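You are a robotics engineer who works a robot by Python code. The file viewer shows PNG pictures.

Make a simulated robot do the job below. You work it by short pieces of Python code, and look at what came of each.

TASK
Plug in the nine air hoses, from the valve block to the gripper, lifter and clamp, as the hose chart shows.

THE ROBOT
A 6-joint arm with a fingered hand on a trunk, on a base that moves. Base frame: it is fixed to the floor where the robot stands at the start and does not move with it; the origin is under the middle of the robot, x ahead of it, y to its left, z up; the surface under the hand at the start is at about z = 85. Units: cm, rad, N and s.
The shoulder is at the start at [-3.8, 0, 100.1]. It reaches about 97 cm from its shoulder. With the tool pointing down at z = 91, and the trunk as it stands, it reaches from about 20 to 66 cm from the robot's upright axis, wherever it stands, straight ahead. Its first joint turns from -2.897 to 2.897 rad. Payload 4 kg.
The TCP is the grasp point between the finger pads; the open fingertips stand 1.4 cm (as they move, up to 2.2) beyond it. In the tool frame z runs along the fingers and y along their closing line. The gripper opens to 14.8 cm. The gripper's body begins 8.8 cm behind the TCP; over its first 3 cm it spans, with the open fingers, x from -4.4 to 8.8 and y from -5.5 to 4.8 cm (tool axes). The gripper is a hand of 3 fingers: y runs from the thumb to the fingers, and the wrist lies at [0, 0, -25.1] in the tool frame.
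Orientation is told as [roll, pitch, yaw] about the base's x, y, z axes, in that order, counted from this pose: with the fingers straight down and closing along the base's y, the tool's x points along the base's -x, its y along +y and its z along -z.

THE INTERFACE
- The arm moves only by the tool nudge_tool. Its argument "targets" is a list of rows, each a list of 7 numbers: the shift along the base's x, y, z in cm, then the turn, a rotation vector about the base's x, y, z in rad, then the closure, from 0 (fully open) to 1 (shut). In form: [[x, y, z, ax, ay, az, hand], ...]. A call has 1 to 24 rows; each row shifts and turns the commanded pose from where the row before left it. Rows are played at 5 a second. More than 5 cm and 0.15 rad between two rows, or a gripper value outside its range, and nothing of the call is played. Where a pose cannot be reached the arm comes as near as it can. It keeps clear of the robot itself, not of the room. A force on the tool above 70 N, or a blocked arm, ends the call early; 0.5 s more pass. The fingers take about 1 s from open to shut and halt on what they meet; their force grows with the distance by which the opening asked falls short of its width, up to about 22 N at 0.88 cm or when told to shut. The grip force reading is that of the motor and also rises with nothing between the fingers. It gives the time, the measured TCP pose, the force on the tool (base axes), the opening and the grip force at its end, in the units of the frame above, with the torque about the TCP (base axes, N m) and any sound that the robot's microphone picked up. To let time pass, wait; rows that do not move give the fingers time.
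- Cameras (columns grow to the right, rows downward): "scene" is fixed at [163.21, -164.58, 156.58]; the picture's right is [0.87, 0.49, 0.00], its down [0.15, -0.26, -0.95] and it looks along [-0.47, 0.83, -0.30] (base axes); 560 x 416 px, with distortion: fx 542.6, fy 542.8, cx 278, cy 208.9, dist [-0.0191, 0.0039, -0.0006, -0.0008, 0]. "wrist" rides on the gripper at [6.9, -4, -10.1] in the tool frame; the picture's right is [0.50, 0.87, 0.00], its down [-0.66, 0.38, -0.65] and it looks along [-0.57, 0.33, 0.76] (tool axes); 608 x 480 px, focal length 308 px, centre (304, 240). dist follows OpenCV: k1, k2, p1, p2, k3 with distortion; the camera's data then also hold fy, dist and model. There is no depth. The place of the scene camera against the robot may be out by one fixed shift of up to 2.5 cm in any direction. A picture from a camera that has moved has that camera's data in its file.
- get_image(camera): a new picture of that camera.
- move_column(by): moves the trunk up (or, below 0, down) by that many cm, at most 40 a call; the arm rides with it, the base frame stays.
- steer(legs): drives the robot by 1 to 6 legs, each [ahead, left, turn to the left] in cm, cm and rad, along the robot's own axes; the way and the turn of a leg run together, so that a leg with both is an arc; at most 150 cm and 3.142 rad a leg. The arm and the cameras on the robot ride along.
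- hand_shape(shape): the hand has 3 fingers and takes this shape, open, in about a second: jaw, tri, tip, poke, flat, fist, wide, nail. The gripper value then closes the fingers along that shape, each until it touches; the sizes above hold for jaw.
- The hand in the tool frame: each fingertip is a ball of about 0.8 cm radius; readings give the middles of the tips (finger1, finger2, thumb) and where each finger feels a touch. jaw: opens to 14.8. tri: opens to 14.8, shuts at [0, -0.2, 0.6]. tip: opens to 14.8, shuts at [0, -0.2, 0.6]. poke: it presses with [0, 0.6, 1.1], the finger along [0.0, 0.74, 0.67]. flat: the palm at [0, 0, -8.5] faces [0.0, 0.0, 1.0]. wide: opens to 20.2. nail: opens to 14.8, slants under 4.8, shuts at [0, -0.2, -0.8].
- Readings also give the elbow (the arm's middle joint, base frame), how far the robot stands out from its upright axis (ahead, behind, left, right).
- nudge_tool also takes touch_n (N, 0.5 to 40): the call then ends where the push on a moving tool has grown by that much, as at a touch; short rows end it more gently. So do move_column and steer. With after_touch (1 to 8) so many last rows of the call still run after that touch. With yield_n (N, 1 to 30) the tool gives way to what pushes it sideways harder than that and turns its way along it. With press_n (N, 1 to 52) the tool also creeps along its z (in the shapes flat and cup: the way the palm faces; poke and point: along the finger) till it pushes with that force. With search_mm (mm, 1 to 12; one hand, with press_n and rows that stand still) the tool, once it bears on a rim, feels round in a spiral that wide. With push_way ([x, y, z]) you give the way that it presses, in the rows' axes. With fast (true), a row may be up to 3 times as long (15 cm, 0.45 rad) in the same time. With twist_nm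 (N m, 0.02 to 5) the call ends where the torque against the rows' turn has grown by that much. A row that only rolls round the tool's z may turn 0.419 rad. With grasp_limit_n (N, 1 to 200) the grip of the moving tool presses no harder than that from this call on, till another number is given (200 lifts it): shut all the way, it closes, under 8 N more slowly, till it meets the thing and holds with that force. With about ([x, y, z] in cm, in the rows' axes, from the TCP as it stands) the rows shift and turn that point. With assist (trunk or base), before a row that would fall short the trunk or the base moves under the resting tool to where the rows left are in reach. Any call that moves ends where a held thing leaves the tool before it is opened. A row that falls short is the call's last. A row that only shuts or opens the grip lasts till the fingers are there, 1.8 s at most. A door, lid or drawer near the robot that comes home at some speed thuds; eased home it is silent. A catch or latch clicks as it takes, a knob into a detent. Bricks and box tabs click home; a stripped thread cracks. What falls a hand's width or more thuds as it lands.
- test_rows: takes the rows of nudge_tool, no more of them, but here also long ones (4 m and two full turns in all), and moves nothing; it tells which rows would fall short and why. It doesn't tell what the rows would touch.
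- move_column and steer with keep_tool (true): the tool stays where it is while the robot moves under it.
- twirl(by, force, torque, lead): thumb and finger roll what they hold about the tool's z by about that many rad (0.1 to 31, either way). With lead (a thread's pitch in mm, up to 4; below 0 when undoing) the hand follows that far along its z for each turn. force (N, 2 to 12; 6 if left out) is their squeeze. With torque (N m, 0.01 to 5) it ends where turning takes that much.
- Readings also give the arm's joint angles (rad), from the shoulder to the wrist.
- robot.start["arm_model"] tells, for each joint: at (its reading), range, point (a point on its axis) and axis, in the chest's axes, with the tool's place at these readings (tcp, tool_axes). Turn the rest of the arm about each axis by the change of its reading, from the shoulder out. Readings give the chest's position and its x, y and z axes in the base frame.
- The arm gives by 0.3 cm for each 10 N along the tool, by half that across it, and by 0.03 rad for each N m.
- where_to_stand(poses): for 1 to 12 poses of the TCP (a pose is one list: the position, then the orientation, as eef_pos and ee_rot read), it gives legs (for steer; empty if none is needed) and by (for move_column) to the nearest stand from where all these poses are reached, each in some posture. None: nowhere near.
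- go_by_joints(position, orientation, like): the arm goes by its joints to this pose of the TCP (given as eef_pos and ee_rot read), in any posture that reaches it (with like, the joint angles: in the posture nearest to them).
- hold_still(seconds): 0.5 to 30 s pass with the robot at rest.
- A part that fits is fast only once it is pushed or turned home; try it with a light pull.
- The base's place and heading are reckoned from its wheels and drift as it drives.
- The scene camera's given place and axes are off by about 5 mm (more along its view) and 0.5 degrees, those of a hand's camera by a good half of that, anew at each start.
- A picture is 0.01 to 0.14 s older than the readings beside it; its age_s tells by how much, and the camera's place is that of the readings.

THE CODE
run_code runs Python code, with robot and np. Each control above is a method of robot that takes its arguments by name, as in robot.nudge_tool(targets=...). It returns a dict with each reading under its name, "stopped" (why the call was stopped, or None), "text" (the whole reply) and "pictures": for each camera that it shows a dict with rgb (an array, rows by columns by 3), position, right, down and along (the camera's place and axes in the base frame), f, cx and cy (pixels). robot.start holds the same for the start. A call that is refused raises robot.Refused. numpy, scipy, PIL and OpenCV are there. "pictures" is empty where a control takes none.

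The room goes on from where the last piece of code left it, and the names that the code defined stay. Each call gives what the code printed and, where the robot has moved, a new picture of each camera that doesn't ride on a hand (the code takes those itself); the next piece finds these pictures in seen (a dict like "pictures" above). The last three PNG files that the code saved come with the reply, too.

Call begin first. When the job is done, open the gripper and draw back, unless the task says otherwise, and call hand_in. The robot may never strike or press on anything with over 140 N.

Request:
begin()

```text
The code runs in /workdir/runs/start0.
t: 0.0
eef_pos: [37.73, -22.76, 97.52]
ee_rot: [0.0, 0.0, 0.0]
force: [-0.5, -0.2, -0.3]
moment: [-0.04, 0.04, 0.01]
gripper_width: 14.82
finger_force: 0.0
shape: jaw
fingertips: [[7.08, 4.14, 0.56], [-7.03, 4.17, 0.53], [-0.02, -8.24, 0.61]]
joint angles: [0.56, 0.131, 0.0, 1.737, 0.117, 1.11, -2.175]
elbow: [10.67, -4.25, 134.65]
trunk travel left (down, up): [-15.0, 16.7]
robot x, y, heading: [-0.08, 0.03, -0.002]
stands out: [46.0, 31.6, 35.6, 31.8]
chest position: [-6.69, 0.02, 100.76]
chest axes: [[0.9806, 0.0, -0.196], [0.0, 1.0, 0.0], [0.196, 0.0, 0.9806]]
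at 0 s; pictures: scene
```

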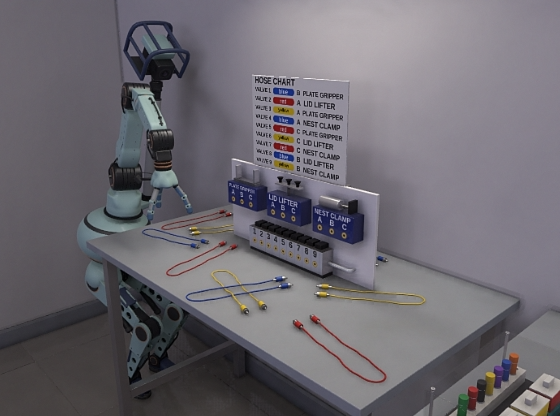

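```python
import numpy as np, cv2
from PIL import Image
print(robot.start.keys())
print(robot.start['arm_model'])
print(robot.start['text'])
s=robot.get_image(camera='scene'); w=robot.get_image(camera='wrist')
print(s.keys()); 
S=s['pictures']['scene']; W=w['pictures']['wrist']
print({k:v for k,v in S.items() if k!='rgb'})
print({k:v for k,v in W.items() if k!='rgb'})
def crop(img,x0,y0,x1,y1,k,name):
    Image.fromarray(img[y0:y1,x0:x1]).resize((int((x1-x0)*k),int((y1-y0)*k)),Image.LANCZOS).save(name)
crop(S['rgb'],220,60,400,300,5,'a.png')
crop(S['rgb'],80,170,540,410,3,'b.png')
crop(W['rgb'],0,0,608,480,2,'c.png')
```

```text
dict_keys(['stopped', 'text', 't', 'eef_pos', 'ee_rot', 'force', 'moment', 'gripper_width', 'finger_force', 'shape', 'fingertips', 'joint angles', 'elbow', 'trunk travel left (down, up)', 'robot x, y, heading', 'stands out', 'chest position', 'chest axes', 'pictures', 'arm_model'])
{'at': [0.5606, 0.1302, 0.0, 1.73695, 0.11676, 1.10933, -2.17485], 'range': [[-2.86234, 2.86234], [-1.46608, 2.05949], [0.0, 0.0], [0.03491, 2.56563], [-2.86234, 2.86234], [-2.00713, 2.00713], [-3.00197, 3.00197]], 'point': [[3.0, 0.0, -16.75], [3.0, 0.0, 0.0], [4.24, -0.78, 11.14], [10.31, -4.59, 36.63], [20.21, -10.8, 37.03], [39.25, -22.75, 30.17], [40.62, -22.75, 23.3]], 'axis': [[0.0, 0.0, -1.0], [0.5317, 0.8469, 0.0], [0.0, 0.0, 0.0], [0.5317, 0.8469, 0.0], [0.81, -0.5085, -0.2922], [0.5569, 0.8231, 0.1114], [0.1961, 0.0, -0.9806]], 'slides': [False, False, False, False, False, False, False], 'tcp': [44.16, -22.75, 5.59], 'tool_axes': [[-0.9806, -0.0001, -0.1961], [-0.0001, 1.0, 0.0], [0.1961, 0.0, -0.9806]]}
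t: 0.0
eef_pos: [37.73, -22.76, 97.52]
ee_rot: [0.0, 0.0, 0.0]
force: [-0.5, -0.2, -0.3]
moment: [-0.04, 0.04, 0.01]
gripper_width: 14.82
finger_force: 0.0
shape: jaw
fingertips: [[7.08, 4.14, 0.56], [-7.03, 4.17, 0.53], [-0.02, -8.24, 0.61]]
joint angles: [0.56, 0.131, 0.0, 1.737, 0.117, 1.11, -2.175]
elbow: [10.67, -4.25, 134.65]
trunk travel left (down, up): [-15.0, 16.7]
robot x, y, heading: [-0.08, 0.03, -0.002]
stands out: [46.0, 31.6, 35.6, 31.8]
chest position: [-6.69, 0.02, 100.76]
chest axes: [[0.9806, 0.0, -0.196], [0.0, 1.0, 0.0], [0.196, 0.0, 0.9806]]
dict_keys(['stopped', 'text', 'taken', 'pictures'])
{'position': array([ 163.21, -164.58,  156.58]), 'right': array([0.8694, 0.494 , 0.    ]), 'down': array([ 0.1496, -0.2633, -0.953 ]), 'along': array([-0.4708,  0.8286, -0.3029]), 'f': 542.6, 'cx': 278.0, 'cy': 208.9, 'fy': 542.8, 'dist': array([-0.0191,  0.0039, -0.0006, -0.0008,  0.    ]), 'model': 'radial', 'age_s': 0.041}
{'position': array([ 30.89, -26.72, 107.48]), 'right': array([-5.004e-01,  8.658e-01,  8.000e-04]), 'down': array([0.6552, 0.3781, 0.6541]), 'along': array([ 0.566 ,  0.3278, -0.7564]), 'f': 307.5, 'cx': 304.0, 'cy': 240.0, 'age_s': 0.028}
at 0 s; pictures: a.png, b.png, c.png
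```

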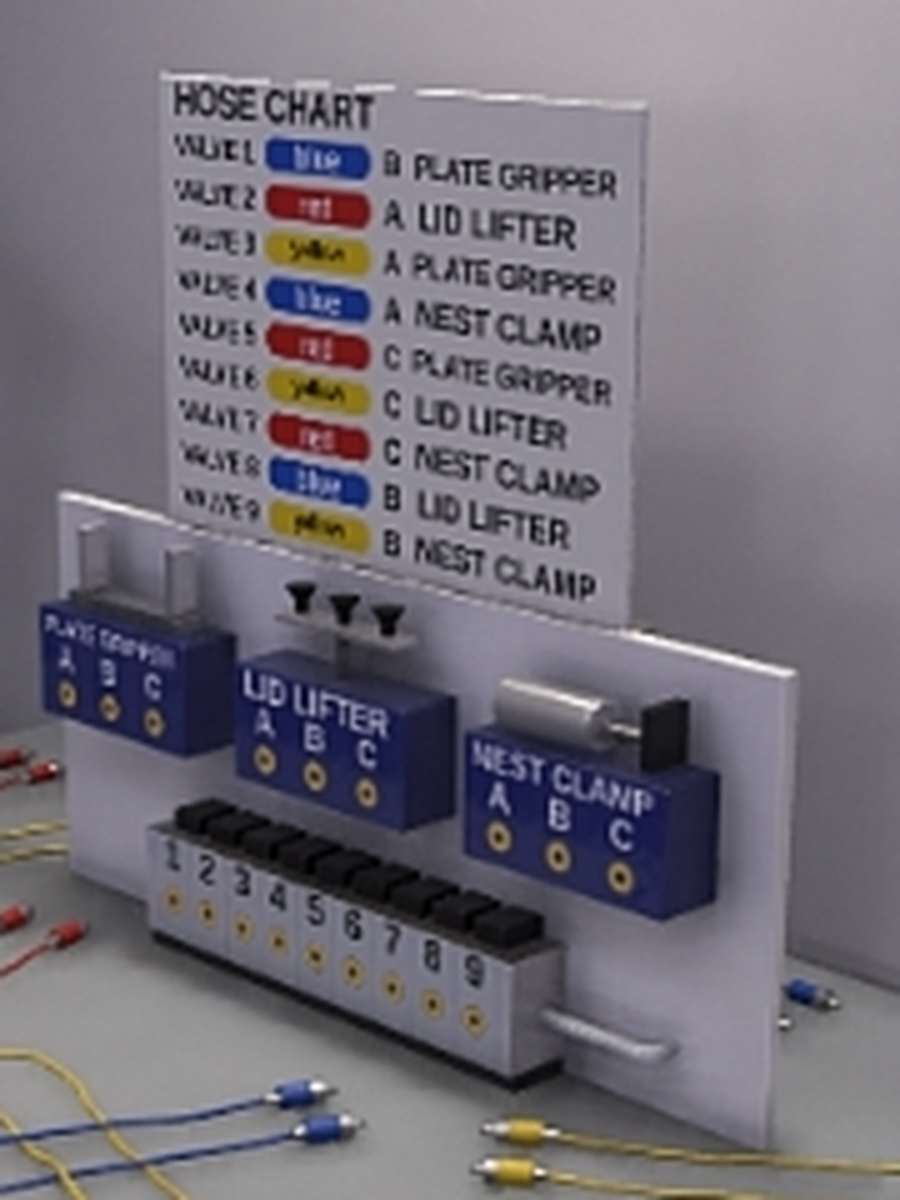

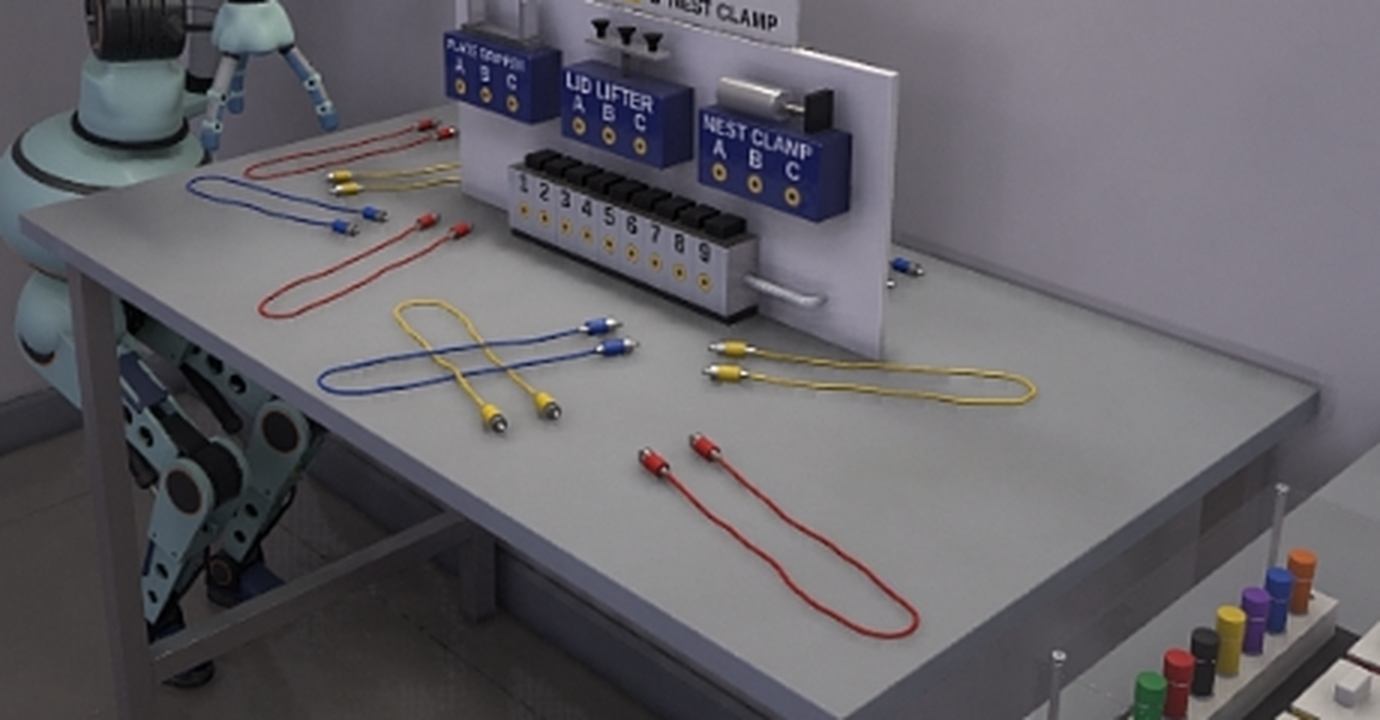

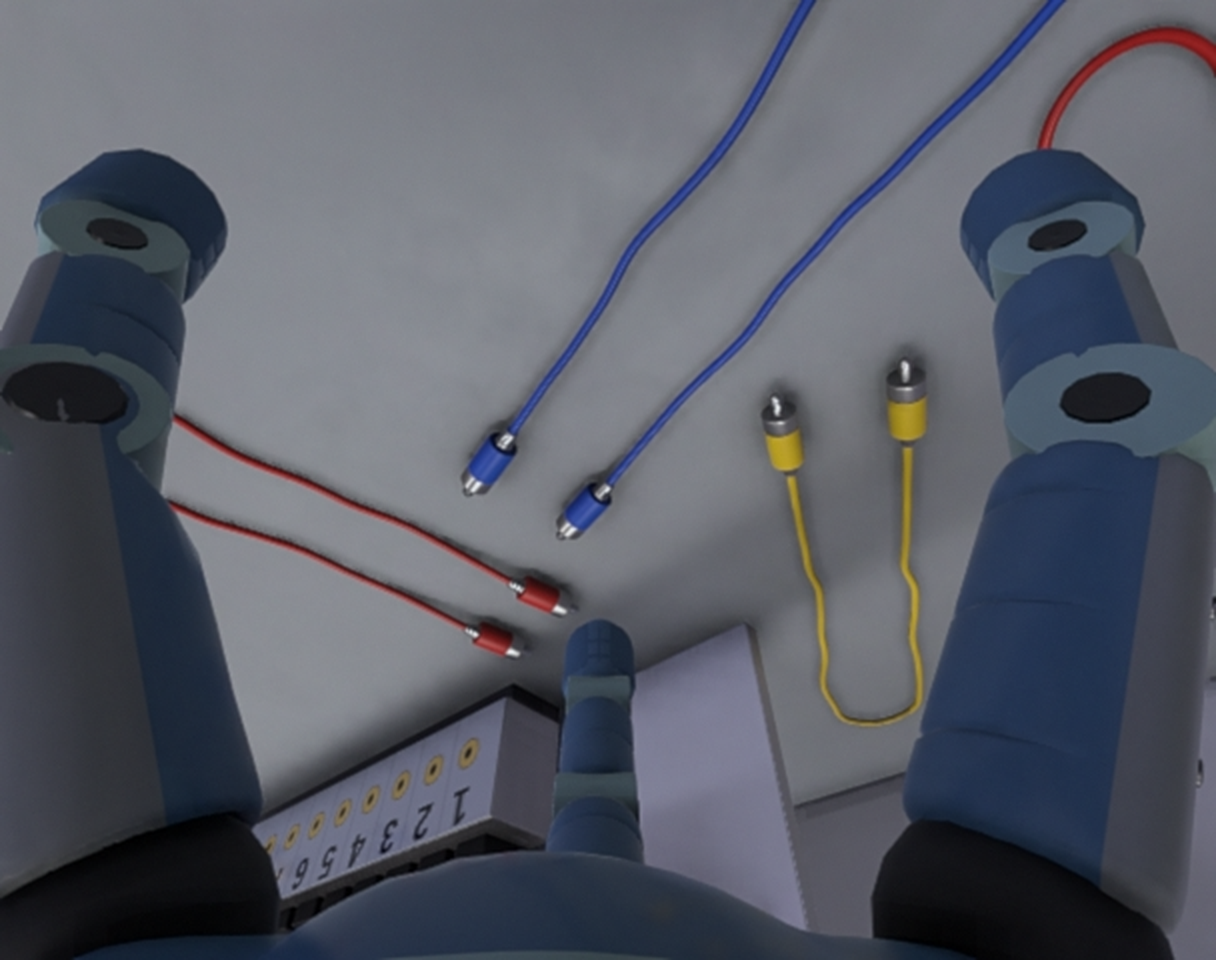

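```python
from scipy.spatial.transform import Rotation as Rot
def ray(P,u,v):
    if 'dist' in P:
        K=np.array([[P['f'],0,P['cx']],[0,P.get('fy',P['f']),P['cy']],[0,0,1]])
        x,y=cv2.undistortPoints(np.array([[[u,v]]],float),K,np.array(P['dist']))[0,0]
    else:
        x=(u-P['cx'])/P['f']; y=(v-P['cy'])/P['f']
    d=x*np.array(P['right'])+y*np.array(P['down'])+np.array(P['along'])
    return d/np.linalg.norm(d)
def onz(P,u,v,z=85):
    d=ray(P,u,v); p=np.array(P['position']); return p+d*(z-p[2])/d[2]
def onplane(P,u,v,p0,n):
    d=ray(P,u,v); p=np.array(P['position']); return p+d*np.dot(np.array(p0)-p,n)/np.dot(d,n)
def proj(P,X):
    X=np.atleast_2d(np.array(X,float))-np.array(P['position'])
    x=X@P['right']; y=X@P['down']; z=X@P['along']
    if 'dist' in P:
        K=np.array([[P['f'],0,P['cx']],[0,P.get('fy',P['f']),P['cy']],[0,0,1]])
        return cv2.projectPoints(np.c_[x,y,z],np.zeros(3),np.zeros(3),K,np.array(P['dist']))[0][:,0]
    return np.c_[P['f']*x/z+P['cx'],P['f']*y/z+P['cy']]
def tri(obs):
    A=np.zeros((3,3));b=np.zeros(3)
    for P,u,v in obs:
        d=ray(P,u,v);M=np.eye(3)-np.outer(d,d);A+=M;b+=M@np.array(P['position'])
    X=np.linalg.solve(A,b)
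    return X,[np.round(proj(P,X)[0]-[u,v],1) for P,u,v in obs]
np.set_printoptions(precision=2,suppress=True,linewidth=150)
def b2s(x,y): return (80+(x+.5)/3-.5,170+(y+.5)/3-.5)
def a2s(x,y): return (220+(x+.5)/5-.5,60+(y+.5)/5-.5)
for n,p in dict(c1=(20,216),c2=(845,715),c3=(1320,385),back=(450,103),back2=(895,243),pl=(462,192),pr=(882,360),vl=(512,235),vr=(730,322),vrb=(755,315)).items():
    print(n,onz(S,*b2s(*p)))
for n,p in dict(r1a=(428,125),r1b=(447,133),y1a=(340,177),y1b=(346,189),b1a=(345,228),b1b=(374,214),r2a=(428,220),r2b=(460,230),b2a=(600,326),b2b=(615,348),y2a=(492,417),y2b=(547,404),y3a=(735,349),y3b=(727,373),r3a=(653,462),r3b=(704,447),b3a=(905,266),b3b=(880,280)).items():
    print(n,onz(S,*b2s(*p),85.8))
print('wrist')
for n,p in dict(y1a=(907,415),y1b=(785,448),b1a=(490,462),b1b=(586,510),r2a=(538,596),r2b=(494,640)).items():
    print(n,onz(W,p[0]/2,p[1]/2,85.8))
for n,p in dict(pl=(750,625),vl=(512,686)).items():
    print(n,onz(W,p[0]/2,p[1]/2,85))
print(tri([(S,*a2s(173,900)),(W,469/2,752/2)]))
print(tri([(S,*a2s(315,957)),(W,342/2,812/2)]))
print(tri([(S,*b2s(345,228)),(W,490/2,462/2)]))
```

```text
c1 [ 10.5  -37.96  85.  ]
c2 [132.38 -76.14  85.  ]
c3 [154.38  -8.07  85.  ]
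back [29.54 26.83 85.  ]
back2 [106.37   6.5   85.  ]
pl [52.65 -4.18 85.  ]
pr [115.76 -23.56  85.  ]
vl [ 66.05 -13.46  85.  ]
vr [ 98.87 -22.87  85.  ]
vrb [100.41 -19.99  85.  ]
r1a [34.33 14.4  85.8 ]
r1b [38.74 12.73 85.8 ]
y1a [37.1  -9.11 85.8 ]
y1b [ 40.55 -12.3   85.8 ]
b1a [ 48.76 -23.04  85.8 ]
b1b [ 48.95 -17.63  85.8 ]
r2a [ 55.79 -16.04  85.8 ]
r2b [ 60.95 -16.84  85.8 ]
b2a [ 88.42 -31.9   85.8 ]
b2b [ 92.24 -35.65  85.8 ]
y2a [ 89.46 -53.74  85.8 ]
y2b [ 92.5  -49.11  85.8 ]
y3a [102.72 -29.98  85.8 ]
y3b [104.28 -35.15  85.8 ]
r3a [105.98 -53.71  85.8 ]
r3b [108.66 -49.19  85.8 ]
b3a [110.31  -1.39  85.8 ]
b3b [109.25  -6.5   85.8 ]
wrist
y1a [37.55 -8.1  85.8 ]
y1b [ 41.53 -11.43  85.8 ]
b1a [ 48.86 -22.51  85.8 ]
b1b [ 49.32 -17.29  85.8 ]
r2a [ 56.45 -16.43  85.8 ]
r2b [ 61.55 -16.9   85.8 ]
pl [53.48 -3.69 85.  ]
vl [ 67.01 -13.36  85.  ]
(array([ 68.72, -15.04,  89.22]), [array([0., 0.]), array([-0. , -0.1])])
(array([ 82.5 , -19.53,  89.21]), [array([-0.1,  0.2]), array([0.1, 0.6])])
(array([ 48.67, -22.67,  85.79]), [array([ 0.5, -0.3]), array([-0.8, -2.1])])
at 0 s; pictures: none, as the robot has not moved
```

```python
import time,datetime
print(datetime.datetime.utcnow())
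Z=[0,0,0,0,0,0]
r=robot.nudge_tool(targets=[[0,0,4,0,0,0,0],[0,0,3,0,0,0,0]])
print(r['text'])
ims=[]
for sh in ['jaw','tri','tip','nail']:
    r=robot.hand_shape(shape=sh)
    for c in [0,0.3,0.5,0.7,0.8,0.9,1.0]:
        r=robot.nudge_tool(targets=[Z+[c]])
        print(sh,c,r['gripper_width'],r['finger_force'],r['fingertips'])
        if c==0.8:
            ims.append(robot.get_image(camera='wrist')['pictures']['wrist']['rgb'])
    print(r['t'])
Image.fromarray(np.vstack([np.hstack(ims[:2]),np.hstack(ims[2:])])).save('a.png')
print(r['pictures'].keys())
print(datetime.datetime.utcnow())
```

```text
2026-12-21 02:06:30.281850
t: 0.9
eef_pos: [37.81, -22.54, 104.5]
ee_rot: [0.0, 0.0, 0.0]
force: [0.1, 0.0, 0.1]
moment: [0.01, -0.03, -0.03]
gripper_width: 14.82
finger_force: 0.1
shape: jaw
fingertips: [[7.08, 4.14, 0.56], [-7.03, 4.17, 0.53], [-0.02, -8.24, 0.61]]
joint angles: [0.574, 0.082, 0.0, 1.599, 0.11, 1.297, -2.166]
elbow: [9.19, -3.76, 135.32]
joints allow a turn about the tool's z of: [5.061, -0.698]
trunk travel left (down, up): [-15.0, 16.7]
robot x, y, heading: [-0.08, 0.03, -0.002]
stands out: [46.0, 31.6, 35.6, 31.7]
chest position: [-6.69, 0.02, 100.76]
chest axes: [[0.9806, 0.0, -0.1961], [0.0, 1.0, 0.0], [0.1961, 0.0, 0.9806]]
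jaw 0 14.82 0.1 [[7.08, 4.14, 0.56], [-7.03, 4.17, 0.53], [-0.02, -8.24, 0.61]]
jaw 0.3 10.13 0.1 [[5.07, 2.84, 0.6], [-5.03, 2.99, 0.64], [0.07, -6.04, 0.6]]
jaw 0.5 7.4 0.0 [[3.96, 2.24, 0.56], [-3.82, 2.2, 0.66], [0.02, -4.57, 0.6]]
jaw 0.7 4.14 0.0 [[2.19, 1.2, 0.44], [-2.11, 1.17, 0.52], [-0.04, -2.68, 0.49]]
jaw 0.8 2.92 0.1 [[1.95, 1.09, 0.57], [-1.86, 1.15, 0.62], [-0.08, -2.28, 0.52]]
jaw 0.9 1.56 0.0 [[1.05, 0.6, 0.45], [-1.05, 0.64, 0.33], [-0.02, -1.38, 0.49]]
jaw 1.0 0.01 22.0 [[0.61, 0.48, 0.59], [-0.67, 0.38, 0.64], [-0.04, -0.47, 0.63]]
9.3
tri 0 14.68 0.1 [[7.0, 4.11, 0.59], [-7.01, 3.99, 0.61], [0.03, -8.17, 0.65]]
tri 0.3 10.25 0.0 [[5.07, 2.98, 0.64], [-5.19, 2.92, 0.57], [0.04, -6.0, 0.6]]
tri 0.5 7.3 0.0 [[3.81, 2.21, 0.59], [-3.73, 2.24, 0.53], [-0.04, -4.34, 0.6]]
tri 0.7 4.44 0.1 [[2.42, 1.41, 0.52], [-2.36, 1.43, 0.6], [0.02, -3.0, 0.51]]
tri 0.8 2.95 0.1 [[1.89, 1.07, 0.58], [-1.83, 1.05, 0.63], [0.01, -2.15, 0.59]]
tri 0.9 1.4 0.0 [[0.77, 0.5, 0.23], [-0.94, 0.4, 0.28], [-0.01, -0.99, 0.32]]
tri 1.0 0.01 22.3 [[0.66, 0.47, 0.72], [-0.55, 0.32, 0.58], [-0.01, -0.58, 0.59]]
18.1
tip 0 14.81 0.1 [[7.06, 4.06, 0.62], [-7.13, 4.03, 0.66], [-0.06, -8.19, 0.55]]
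tip 0.3 10.24 0.1 [[5.13, 3.01, 0.54], [-5.05, 2.99, 0.62], [0.09, -5.89, 0.55]]
tip 0.5 7.42 0.1 [[3.91, 2.22, 0.53], [-3.89, 2.31, 0.6], [-0.06, -4.49, 0.64]]
tip 0.7 4.33 0.0 [[2.59, 1.45, 0.56], [-2.52, 1.42, 0.59], [0.01, -3.02, 0.68]]
tip 0.8 2.72 0.0 [[1.65, 0.92, 0.47], [-1.72, 0.83, 0.56], [-0.06, -2.03, 0.4]]
tip 0.9 1.53 0.1 [[1.06, 0.6, 0.4], [-1.03, 0.61, 0.42], [0.01, -1.35, 0.46]]
tip 1.0 0.0 22.1 [[0.62, 0.41, 0.55], [-0.59, 0.4, 0.6], [0.03, -0.7, 0.66]]
26.7
nail 0 14.66 0.0 [[7.15, 4.11, 0.56], [-7.05, 4.12, 0.64], [-0.05, -8.12, 0.62]]
nail 0.3 10.35 0.0 [[5.14, 2.88, 0.6], [-5.13, 2.89, 0.68], [-0.08, -6.04, 0.61]]
nail 0.5 7.38 0.0 [[3.86, 2.22, 0.57], [-3.92, 2.2, 0.6], [0.07, -4.56, 0.56]]
nail 0.7 4.57 0.0 [[2.54, 1.37, -0.92], [-2.47, 1.42, -0.93], [-0.04, -3.07, -0.82]]
nail 0.8 2.98 0.0 [[1.85, 1.12, -0.95], [-1.92, 1.06, -0.93], [0.02, -2.32, -0.82]]
nail 0.9 1.56 0.1 [[1.19, 0.74, -0.85], [-1.19, 0.75, -0.9], [-0.03, -1.53, -0.85]]
nail 1.0 0.01 21.9 [[0.63, 0.41, -0.74], [-0.62, 0.4, -0.85], [0.05, -0.74, -0.7]]
35.8
dict_keys([])
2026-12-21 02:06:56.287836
at 36 s; pictures: scene, a.png
```

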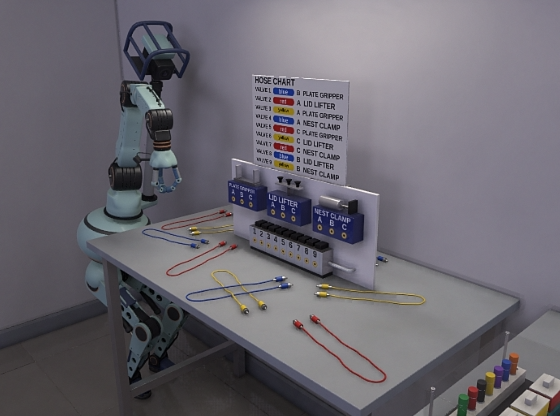

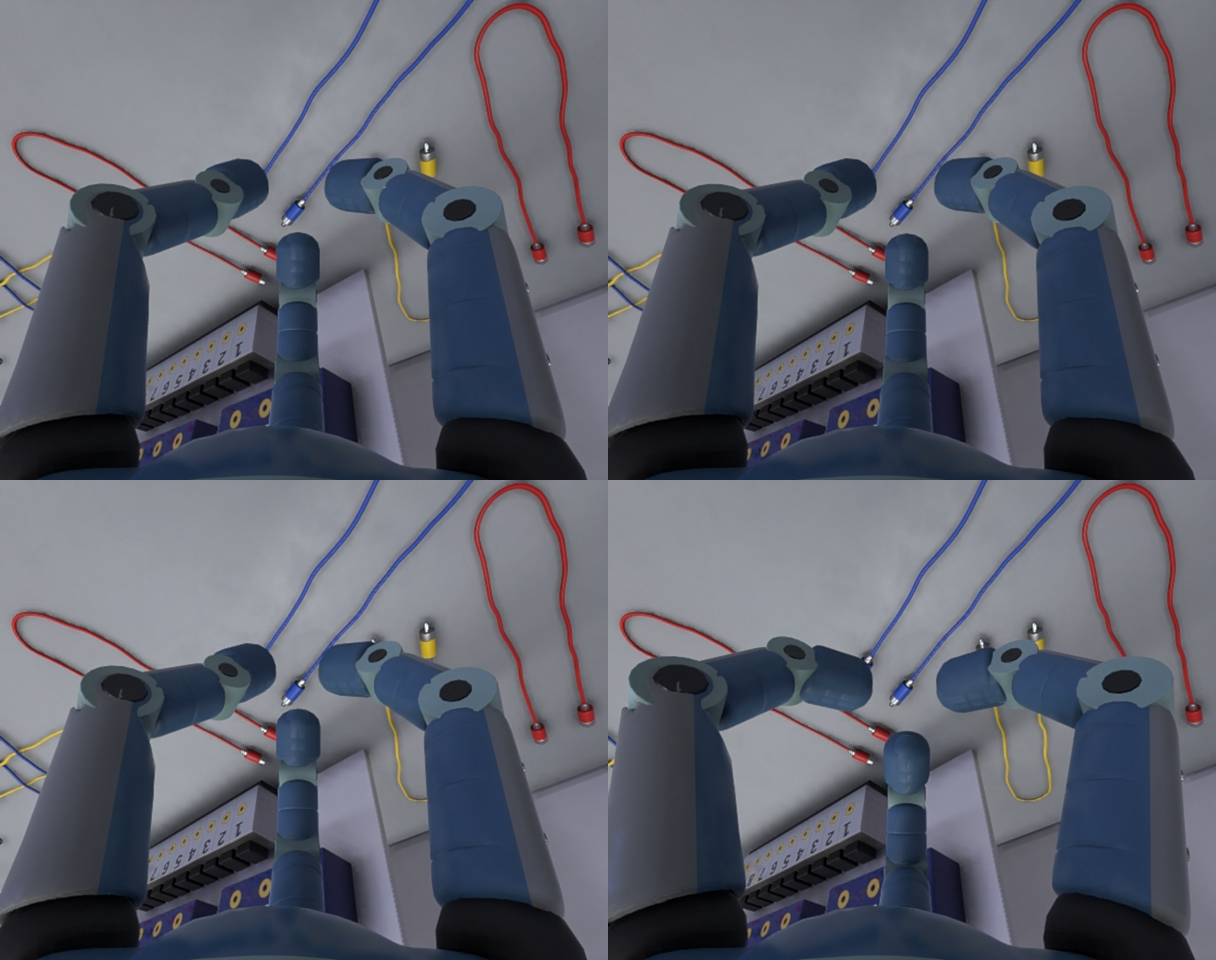

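```python
R0=np.diag([-1.,1,-1])
class St: pass
st=St(); st.r=r; st.g=1.0
def upd(r):
    if 'eef_pos' in r: st.r=r
    return r
def pose(r=None):
    r=r or st.r
    return np.array(r['eef_pos'],float), Rot.from_euler('xyz',r['ee_rot']).as_matrix()@R0
def eul(R): return Rot.from_matrix(R@R0.T).as_euler('xyz')
def brief(r=None):
    r=r or st.r
    ex=[l for l in r['text'].split('\n') if not l.split(':')[0] in ('t','eef_pos','ee_rot','force','moment','gripper_width','finger_force','shape','fingertips','joint angles','elbow','trunk travel left (down, up)','robot x, y, heading','stands out','chest position','chest axes',"joints allow a turn about the tool's z of")]
    print('t',r['t'],'p',r['eef_pos'],'rot',r['ee_rot'],'F',r['force'],'w',r['gripper_width'],'gf',r['finger_force'],'|',r['stopped'],ex)
def rows_to(p0,Ra,p1,Rb,g,step=3.0,astep=0.12,nmin=1):
    dp=np.array(p1)-p0; dr=Rot.from_matrix(Rb@Ra.T).as_rotvec()
    n=max(nmin,int(np.ceil(max(np.linalg.norm(dp)/step,np.linalg.norm(dr)/astep))))
    return [list(map(float,np.r_[dp/n,dr/n,g]))]*n
def play(rows,**kw):
    for i in range(0,len(rows),24):
        r=upd(robot.nudge_tool(targets=rows[i:i+24],**kw))
        if r['stopped']: 
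            print('STOP',r['stopped']); break
    return r
def goto(p=None,R=None,g=None,step=3.0,astep=0.12,fix=0,**kw):
    p0,Ra=pose()
    p=p0 if p is None else np.array(p,float); R=Ra if R is None else R
    if g is not None: st.g=g
    r=play(rows_to(p0,Ra,p,R,st.g,step,astep),**kw)
    for i in range(fix):
        if r['stopped']: break
        p0,Ra=pose()
        if np.linalg.norm(p0-p)<0.04 and np.linalg.norm(Rot.from_matrix(R@Ra.T).as_rotvec())<0.004: break
        r=play(rows_to(p0,Ra,p,R,st.g,step,astep),**kw)
    return r
def test(p,R):
    p0,Ra=pose()
    dp=np.array(p)-p0; dr=Rot.from_matrix(R@Ra.T).as_rotvec()
    return robot.test_rows(targets=[list(map(float,np.r_[dp,dr,st.g]))])['text']
def grip(g,**kw):
    st.g=g; return upd(robot.nudge_tool(targets=[[0,0,0,0,0,0,float(g)]],**kw))
def wr(): return robot.get_image(camera='wrist')['pictures']['wrist']
def sc(): return robot.get_image(camera='scene')['pictures']['scene']
def Rz(a): return Rot.from_rotvec([0,0,a]).as_matrix()
def save(P,name,k=2,box=None):
    box=box or (0,0,P['rgb'].shape[1],P['rgb'].shape[0])
    crop(P['rgb'],*box,k,name)
upd(robot.hand_shape(shape='jaw')); st.g=0
goto([44,-21,93],R0,0); brief()
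W1=wr(); save(W1,'a.png')
goto([48.5,-21,90],R0,0); brief()
W2=wr(); save(W2,'b.png')
S=sc(); save(S,'c.png',8,(130,140,250,270))
```

```text
t 38.3 p [43.91, -21.06, 92.94] rot [0.0, 0.001, 0.0] F [-1.0, -0.3, 0.8] w 14.68 gf 0.0 | None []
t 39.2 p [48.64, -21.02, 90.12] rot [0.0, 0.001, 0.0] F [0.4, 0.2, -0.1] w 14.68 gf 0.0 | None []
at 39 s; pictures: scene, a.png, b.png, c.png
```

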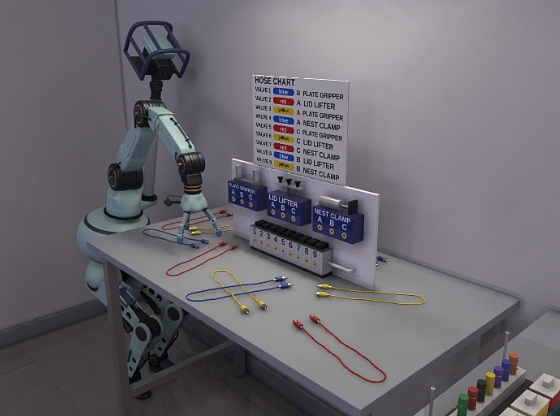

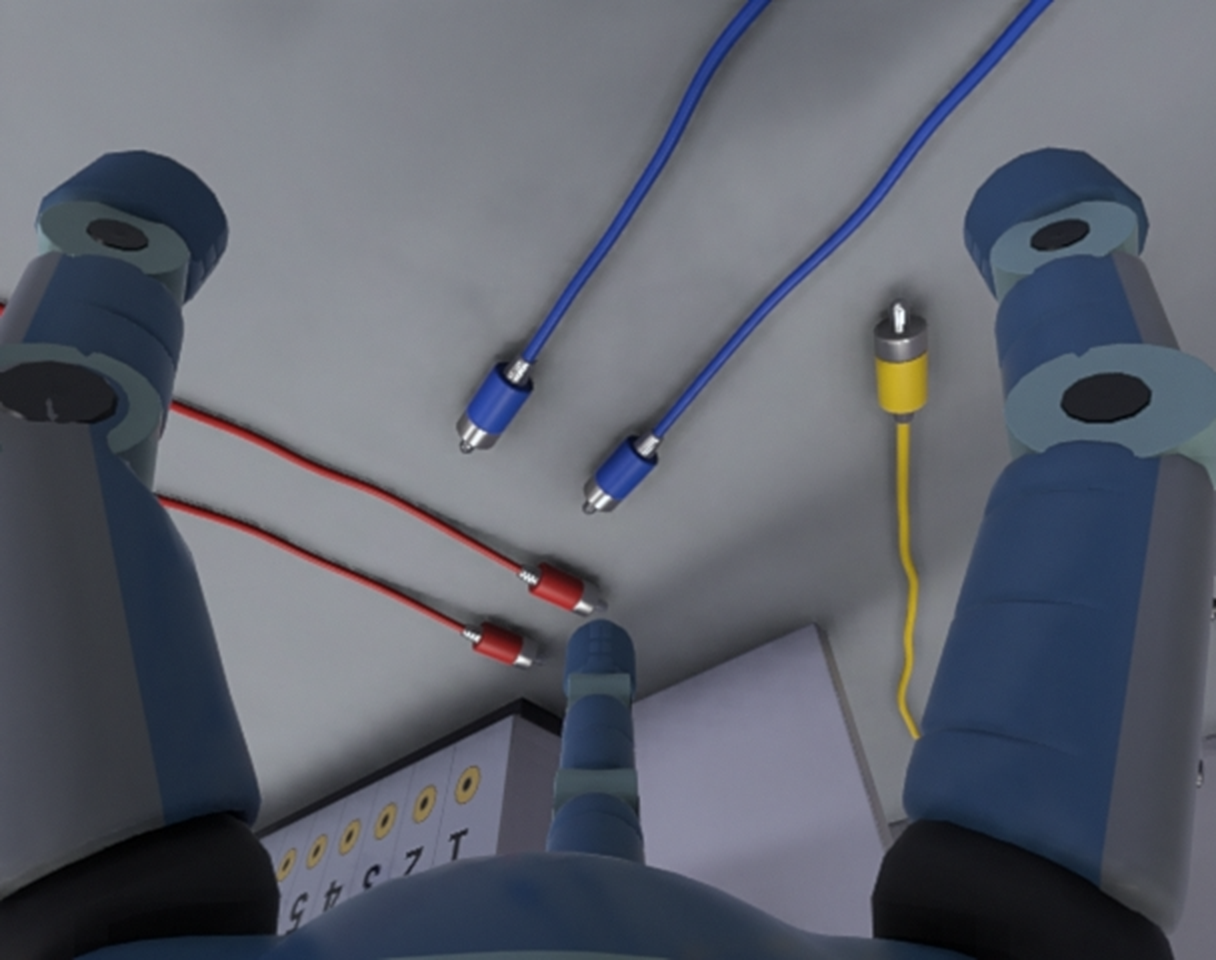

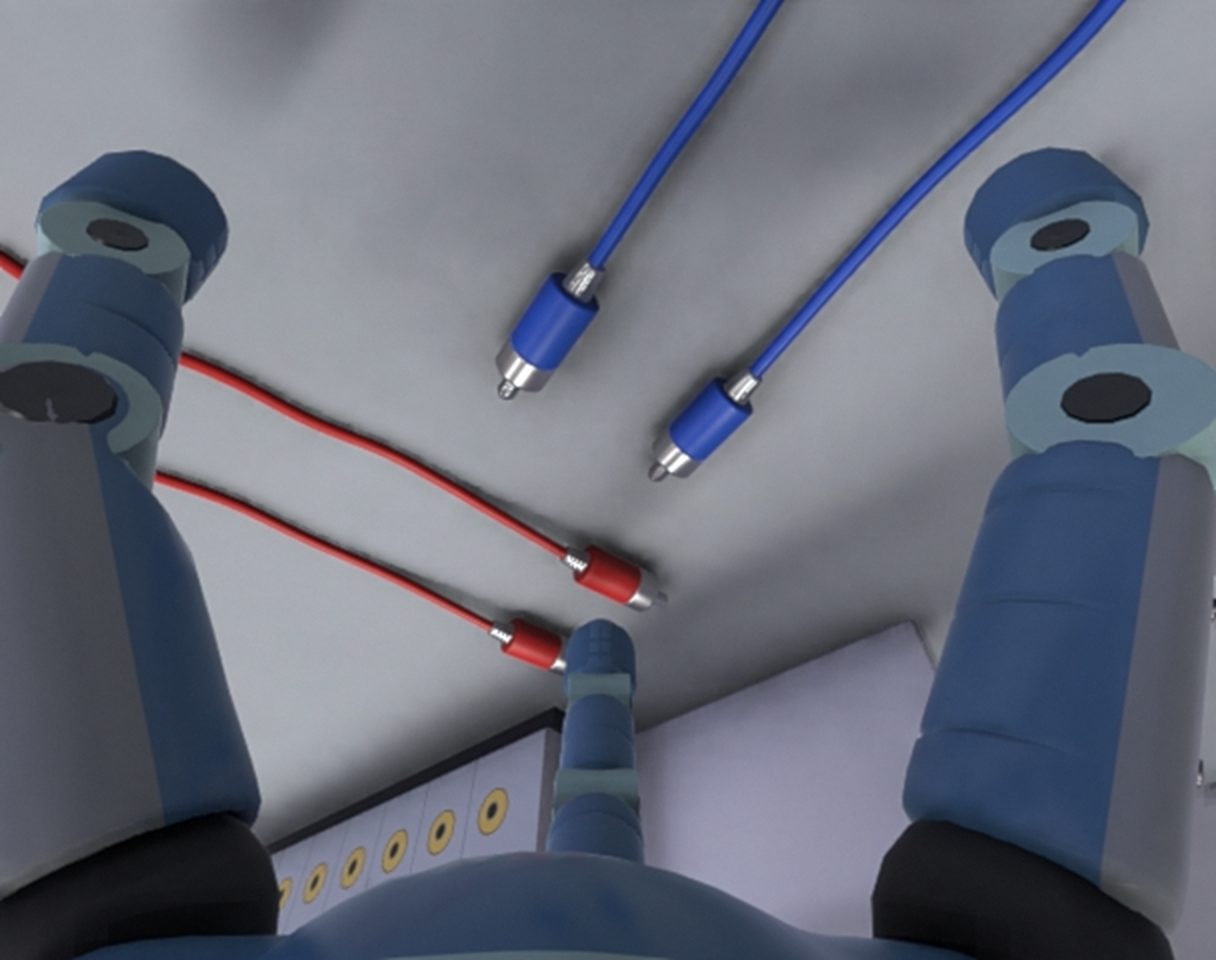

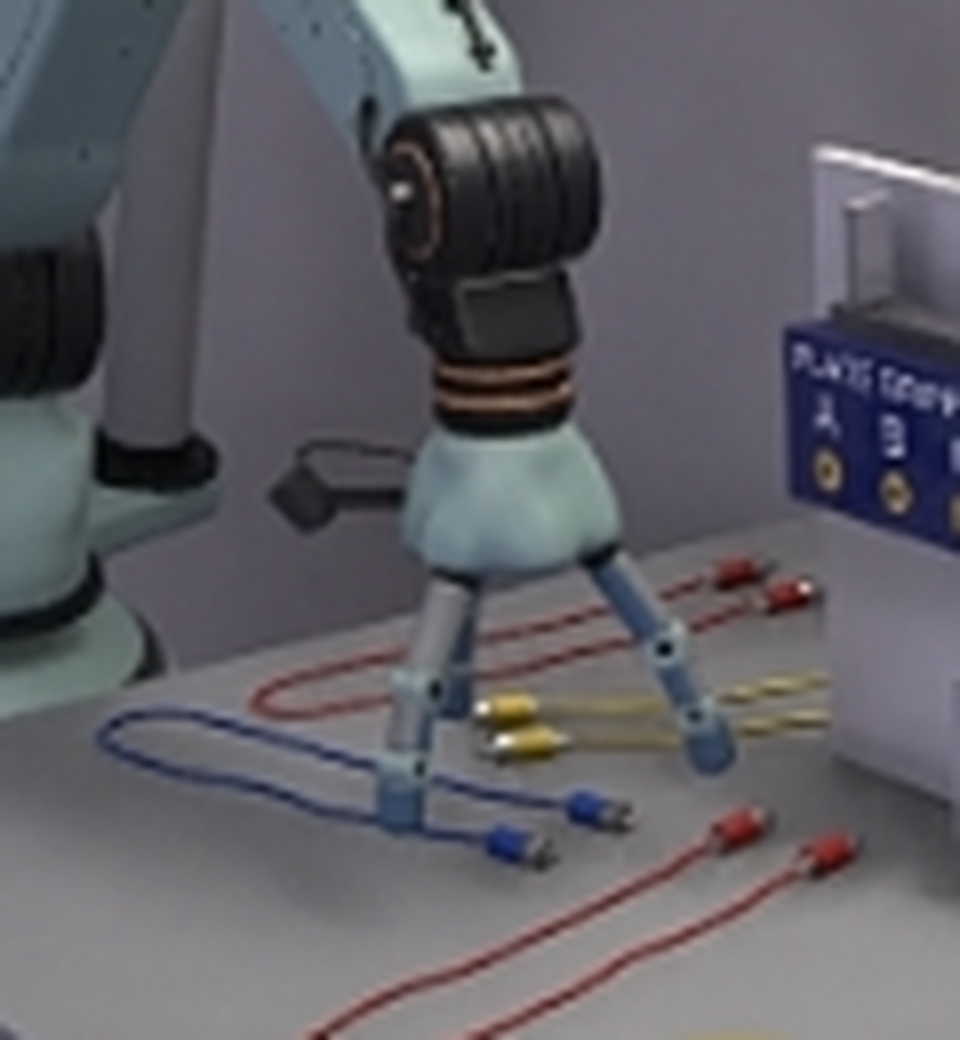

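```python
goto([55,-22,89.6],R0,0); brief()
W3=wr(); save(W3,'a.png')
def topview(P,c,half,z,k=40):
    # orthorectified view on plane z; x to the right, y up
    n=int(2*half*k)
    xs=c[0]-half+(np.arange(n)+.5)/k; ys=c[1]+half-(np.arange(n)+.5)/k
    X,Y=np.meshgrid(xs,ys)
    uv=proj(P,np.c_[X.ravel(),Y.ravel(),np.full(X.size,z)]).reshape(n,n,2).astype(np.float32)
    return cv2.remap(P['rgb'],uv[...,0],uv[...,1],cv2.INTER_CUBIC)
ims=[topview(P,(49.2,-22.5),3.5,85.85,80) for P in (W1,W2,W3,W)]
for im in ims:
    for i in range(0,560,40):
        im[i,::4]=(255,255,0); im[::4,i]=(255,255,0)
Image.fromarray(np.vstack([np.hstack(ims[:2]),np.hstack(ims[2:])])).save('b.png')
```

```text
t 40.1 p [54.92, -22.12, 89.67] rot [0.0, 0.004, 0.0] F [0.5, 0.7, 0.3] w 14.68 gf 0.1 | None []
at 40 s; pictures: scene, a.png, b.png
```

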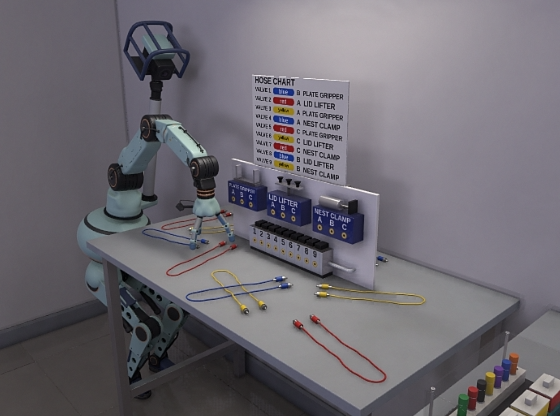

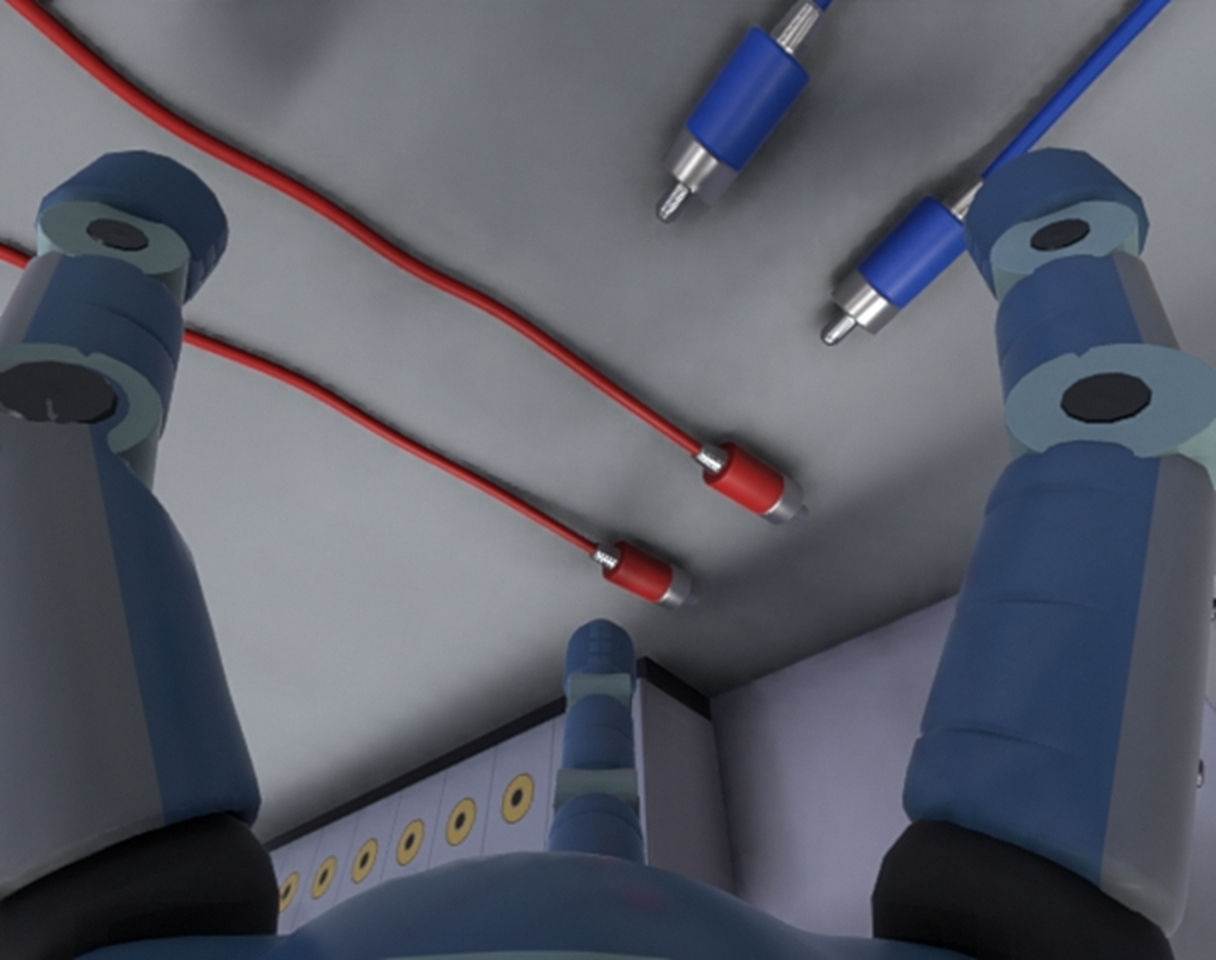

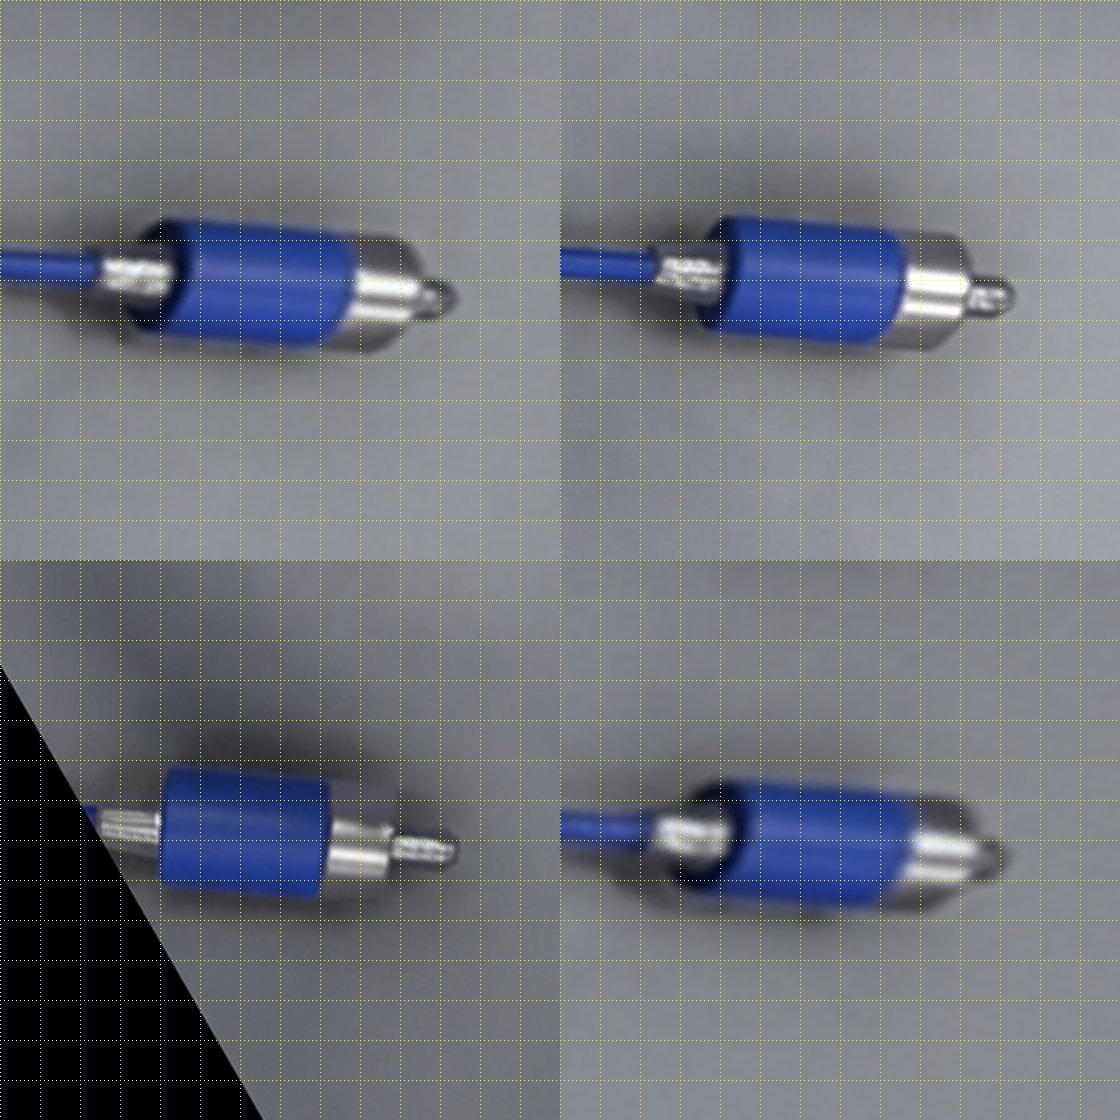

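```python
p,R=pose()
def totool(P,r=None):
    p,R=pose(r)
    Q=dict(P); Q['position']=R.T@(P['position']-p)
    for k in ('right','down','along'): Q[k]=R.T@P[k]
    return Q
CT=totool(W3); print({k:v for k,v in CT.items() if k!='rgb'})
for nm,pts in dict(open=[(118/2,234/2),(55/2,392/2)],jaw8=[(219,186),(115,205)],nail8=[(791-608,652-480),(672-608,678-480)]).items():
    for xo in (0.7,):
        print(nm,[onplane(CT,u,v,[xo,0,0],np.array([1,0,0])) for u,v in pts])
goto([44,-29,92],R0,0)
grip(0.9); 
r=goto([44,-31,88],R0); brief()
Wc=wr(); save(Wc,'a.png')
r=goto([44,-31,85.5],R0,step=0.3,touch_n=2); brief(); print(r['text'])
S=sc(); save(S,'c.png',10,(150,170,230,270))
r=goto([44,-31,92],R0)
```

```text
{'position': array([  6.79,  -3.74, -10.07]), 'right': array([0.5 , 0.87, 0.  ]), 'down': array([-0.65,  0.38, -0.65]), 'along': array([-0.57,  0.33,  0.76]), 'f': 307.5, 'cx': 304.0, 'cy': 240.0, 'age_s': 0.03}
open [array([ 0.7 , -8.2 , -1.26]), array([ 0.7 , -7.08, -4.47])]
jaw8 [array([ 0.7 , -3.52, -1.08]), array([ 0.7 , -5.63, -3.75])]
nail8 [array([ 0.7, -4.7, -1.2]), array([ 0.7 , -6.55, -4.14])]
t 45.2 p [43.89, -31.01, 88.19] rot [0.002, -0.004, -0.001] F [0.0, -0.6, -0.3] w 1.44 gf 0.1 | None []
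STOP stopped in row 8: the force on the tool changed by as much as was asked; the commanded pose now lies on the row's line, as far along as the tool got
t 47.2 p [43.87, -31.14, 86.41] rot [0.001, -0.004, -0.001] F [0.1, -0.1, 1.5] w 1.54 gf 0.1 | stopped in row 8: the force on the tool changed by as much as was asked; the commanded pose now lies on the row's line, as far along as the tool got ['touch: [[1.31, 0.58, 1.48], [-1.12, 0.88, 1.5], -]', "stopped in row 8: the force on the tool changed by as much as was asked; the commanded pose now lies on the row's line, as far along as the tool got"]
t: 47.2
eef_pos: [43.87, -31.14, 86.41]
ee_rot: [0.001, -0.004, -0.001]
force: [0.1, -0.1, 1.5]
moment: [0.0, 0.01, 0.0]
gripper_width: 1.54
finger_force: 0.1
shape: jaw
fingertips: [[1.35, 0.86, 0.62], [-1.35, 0.77, 0.61], [-0.04, -1.59, 0.7]]
touch: [[1.31, 0.58, 1.48], [-1.12, 0.88, 1.5], -]
joint angles: [0.611, 0.496, 0.0, 1.492, 0.136, 0.993, -2.248]
elbow: [19.32, -11.93, 127.08]
joints allow a turn about the tool's z of: [5.236, -0.698]
trunk travel left (down, up): [-15.0, 16.7]
robot x, y, heading: [-0.08, 0.03, -0.002]
stands out: [49.7, 31.6, 35.7, 37.2]
chest position: [-6.7, 0.03, 100.76]
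chest axes: [[0.9806, 0.0, -0.196], [0.0, 1.0, 0.0], [0.196, 0.0, 0.9806]]
stopped in row 8: the force on the tool changed by as much as was asked; the commanded pose now lies on the row's line, as far along as the tool got
at 48 s; pictures: scene, a.png, c.png
```

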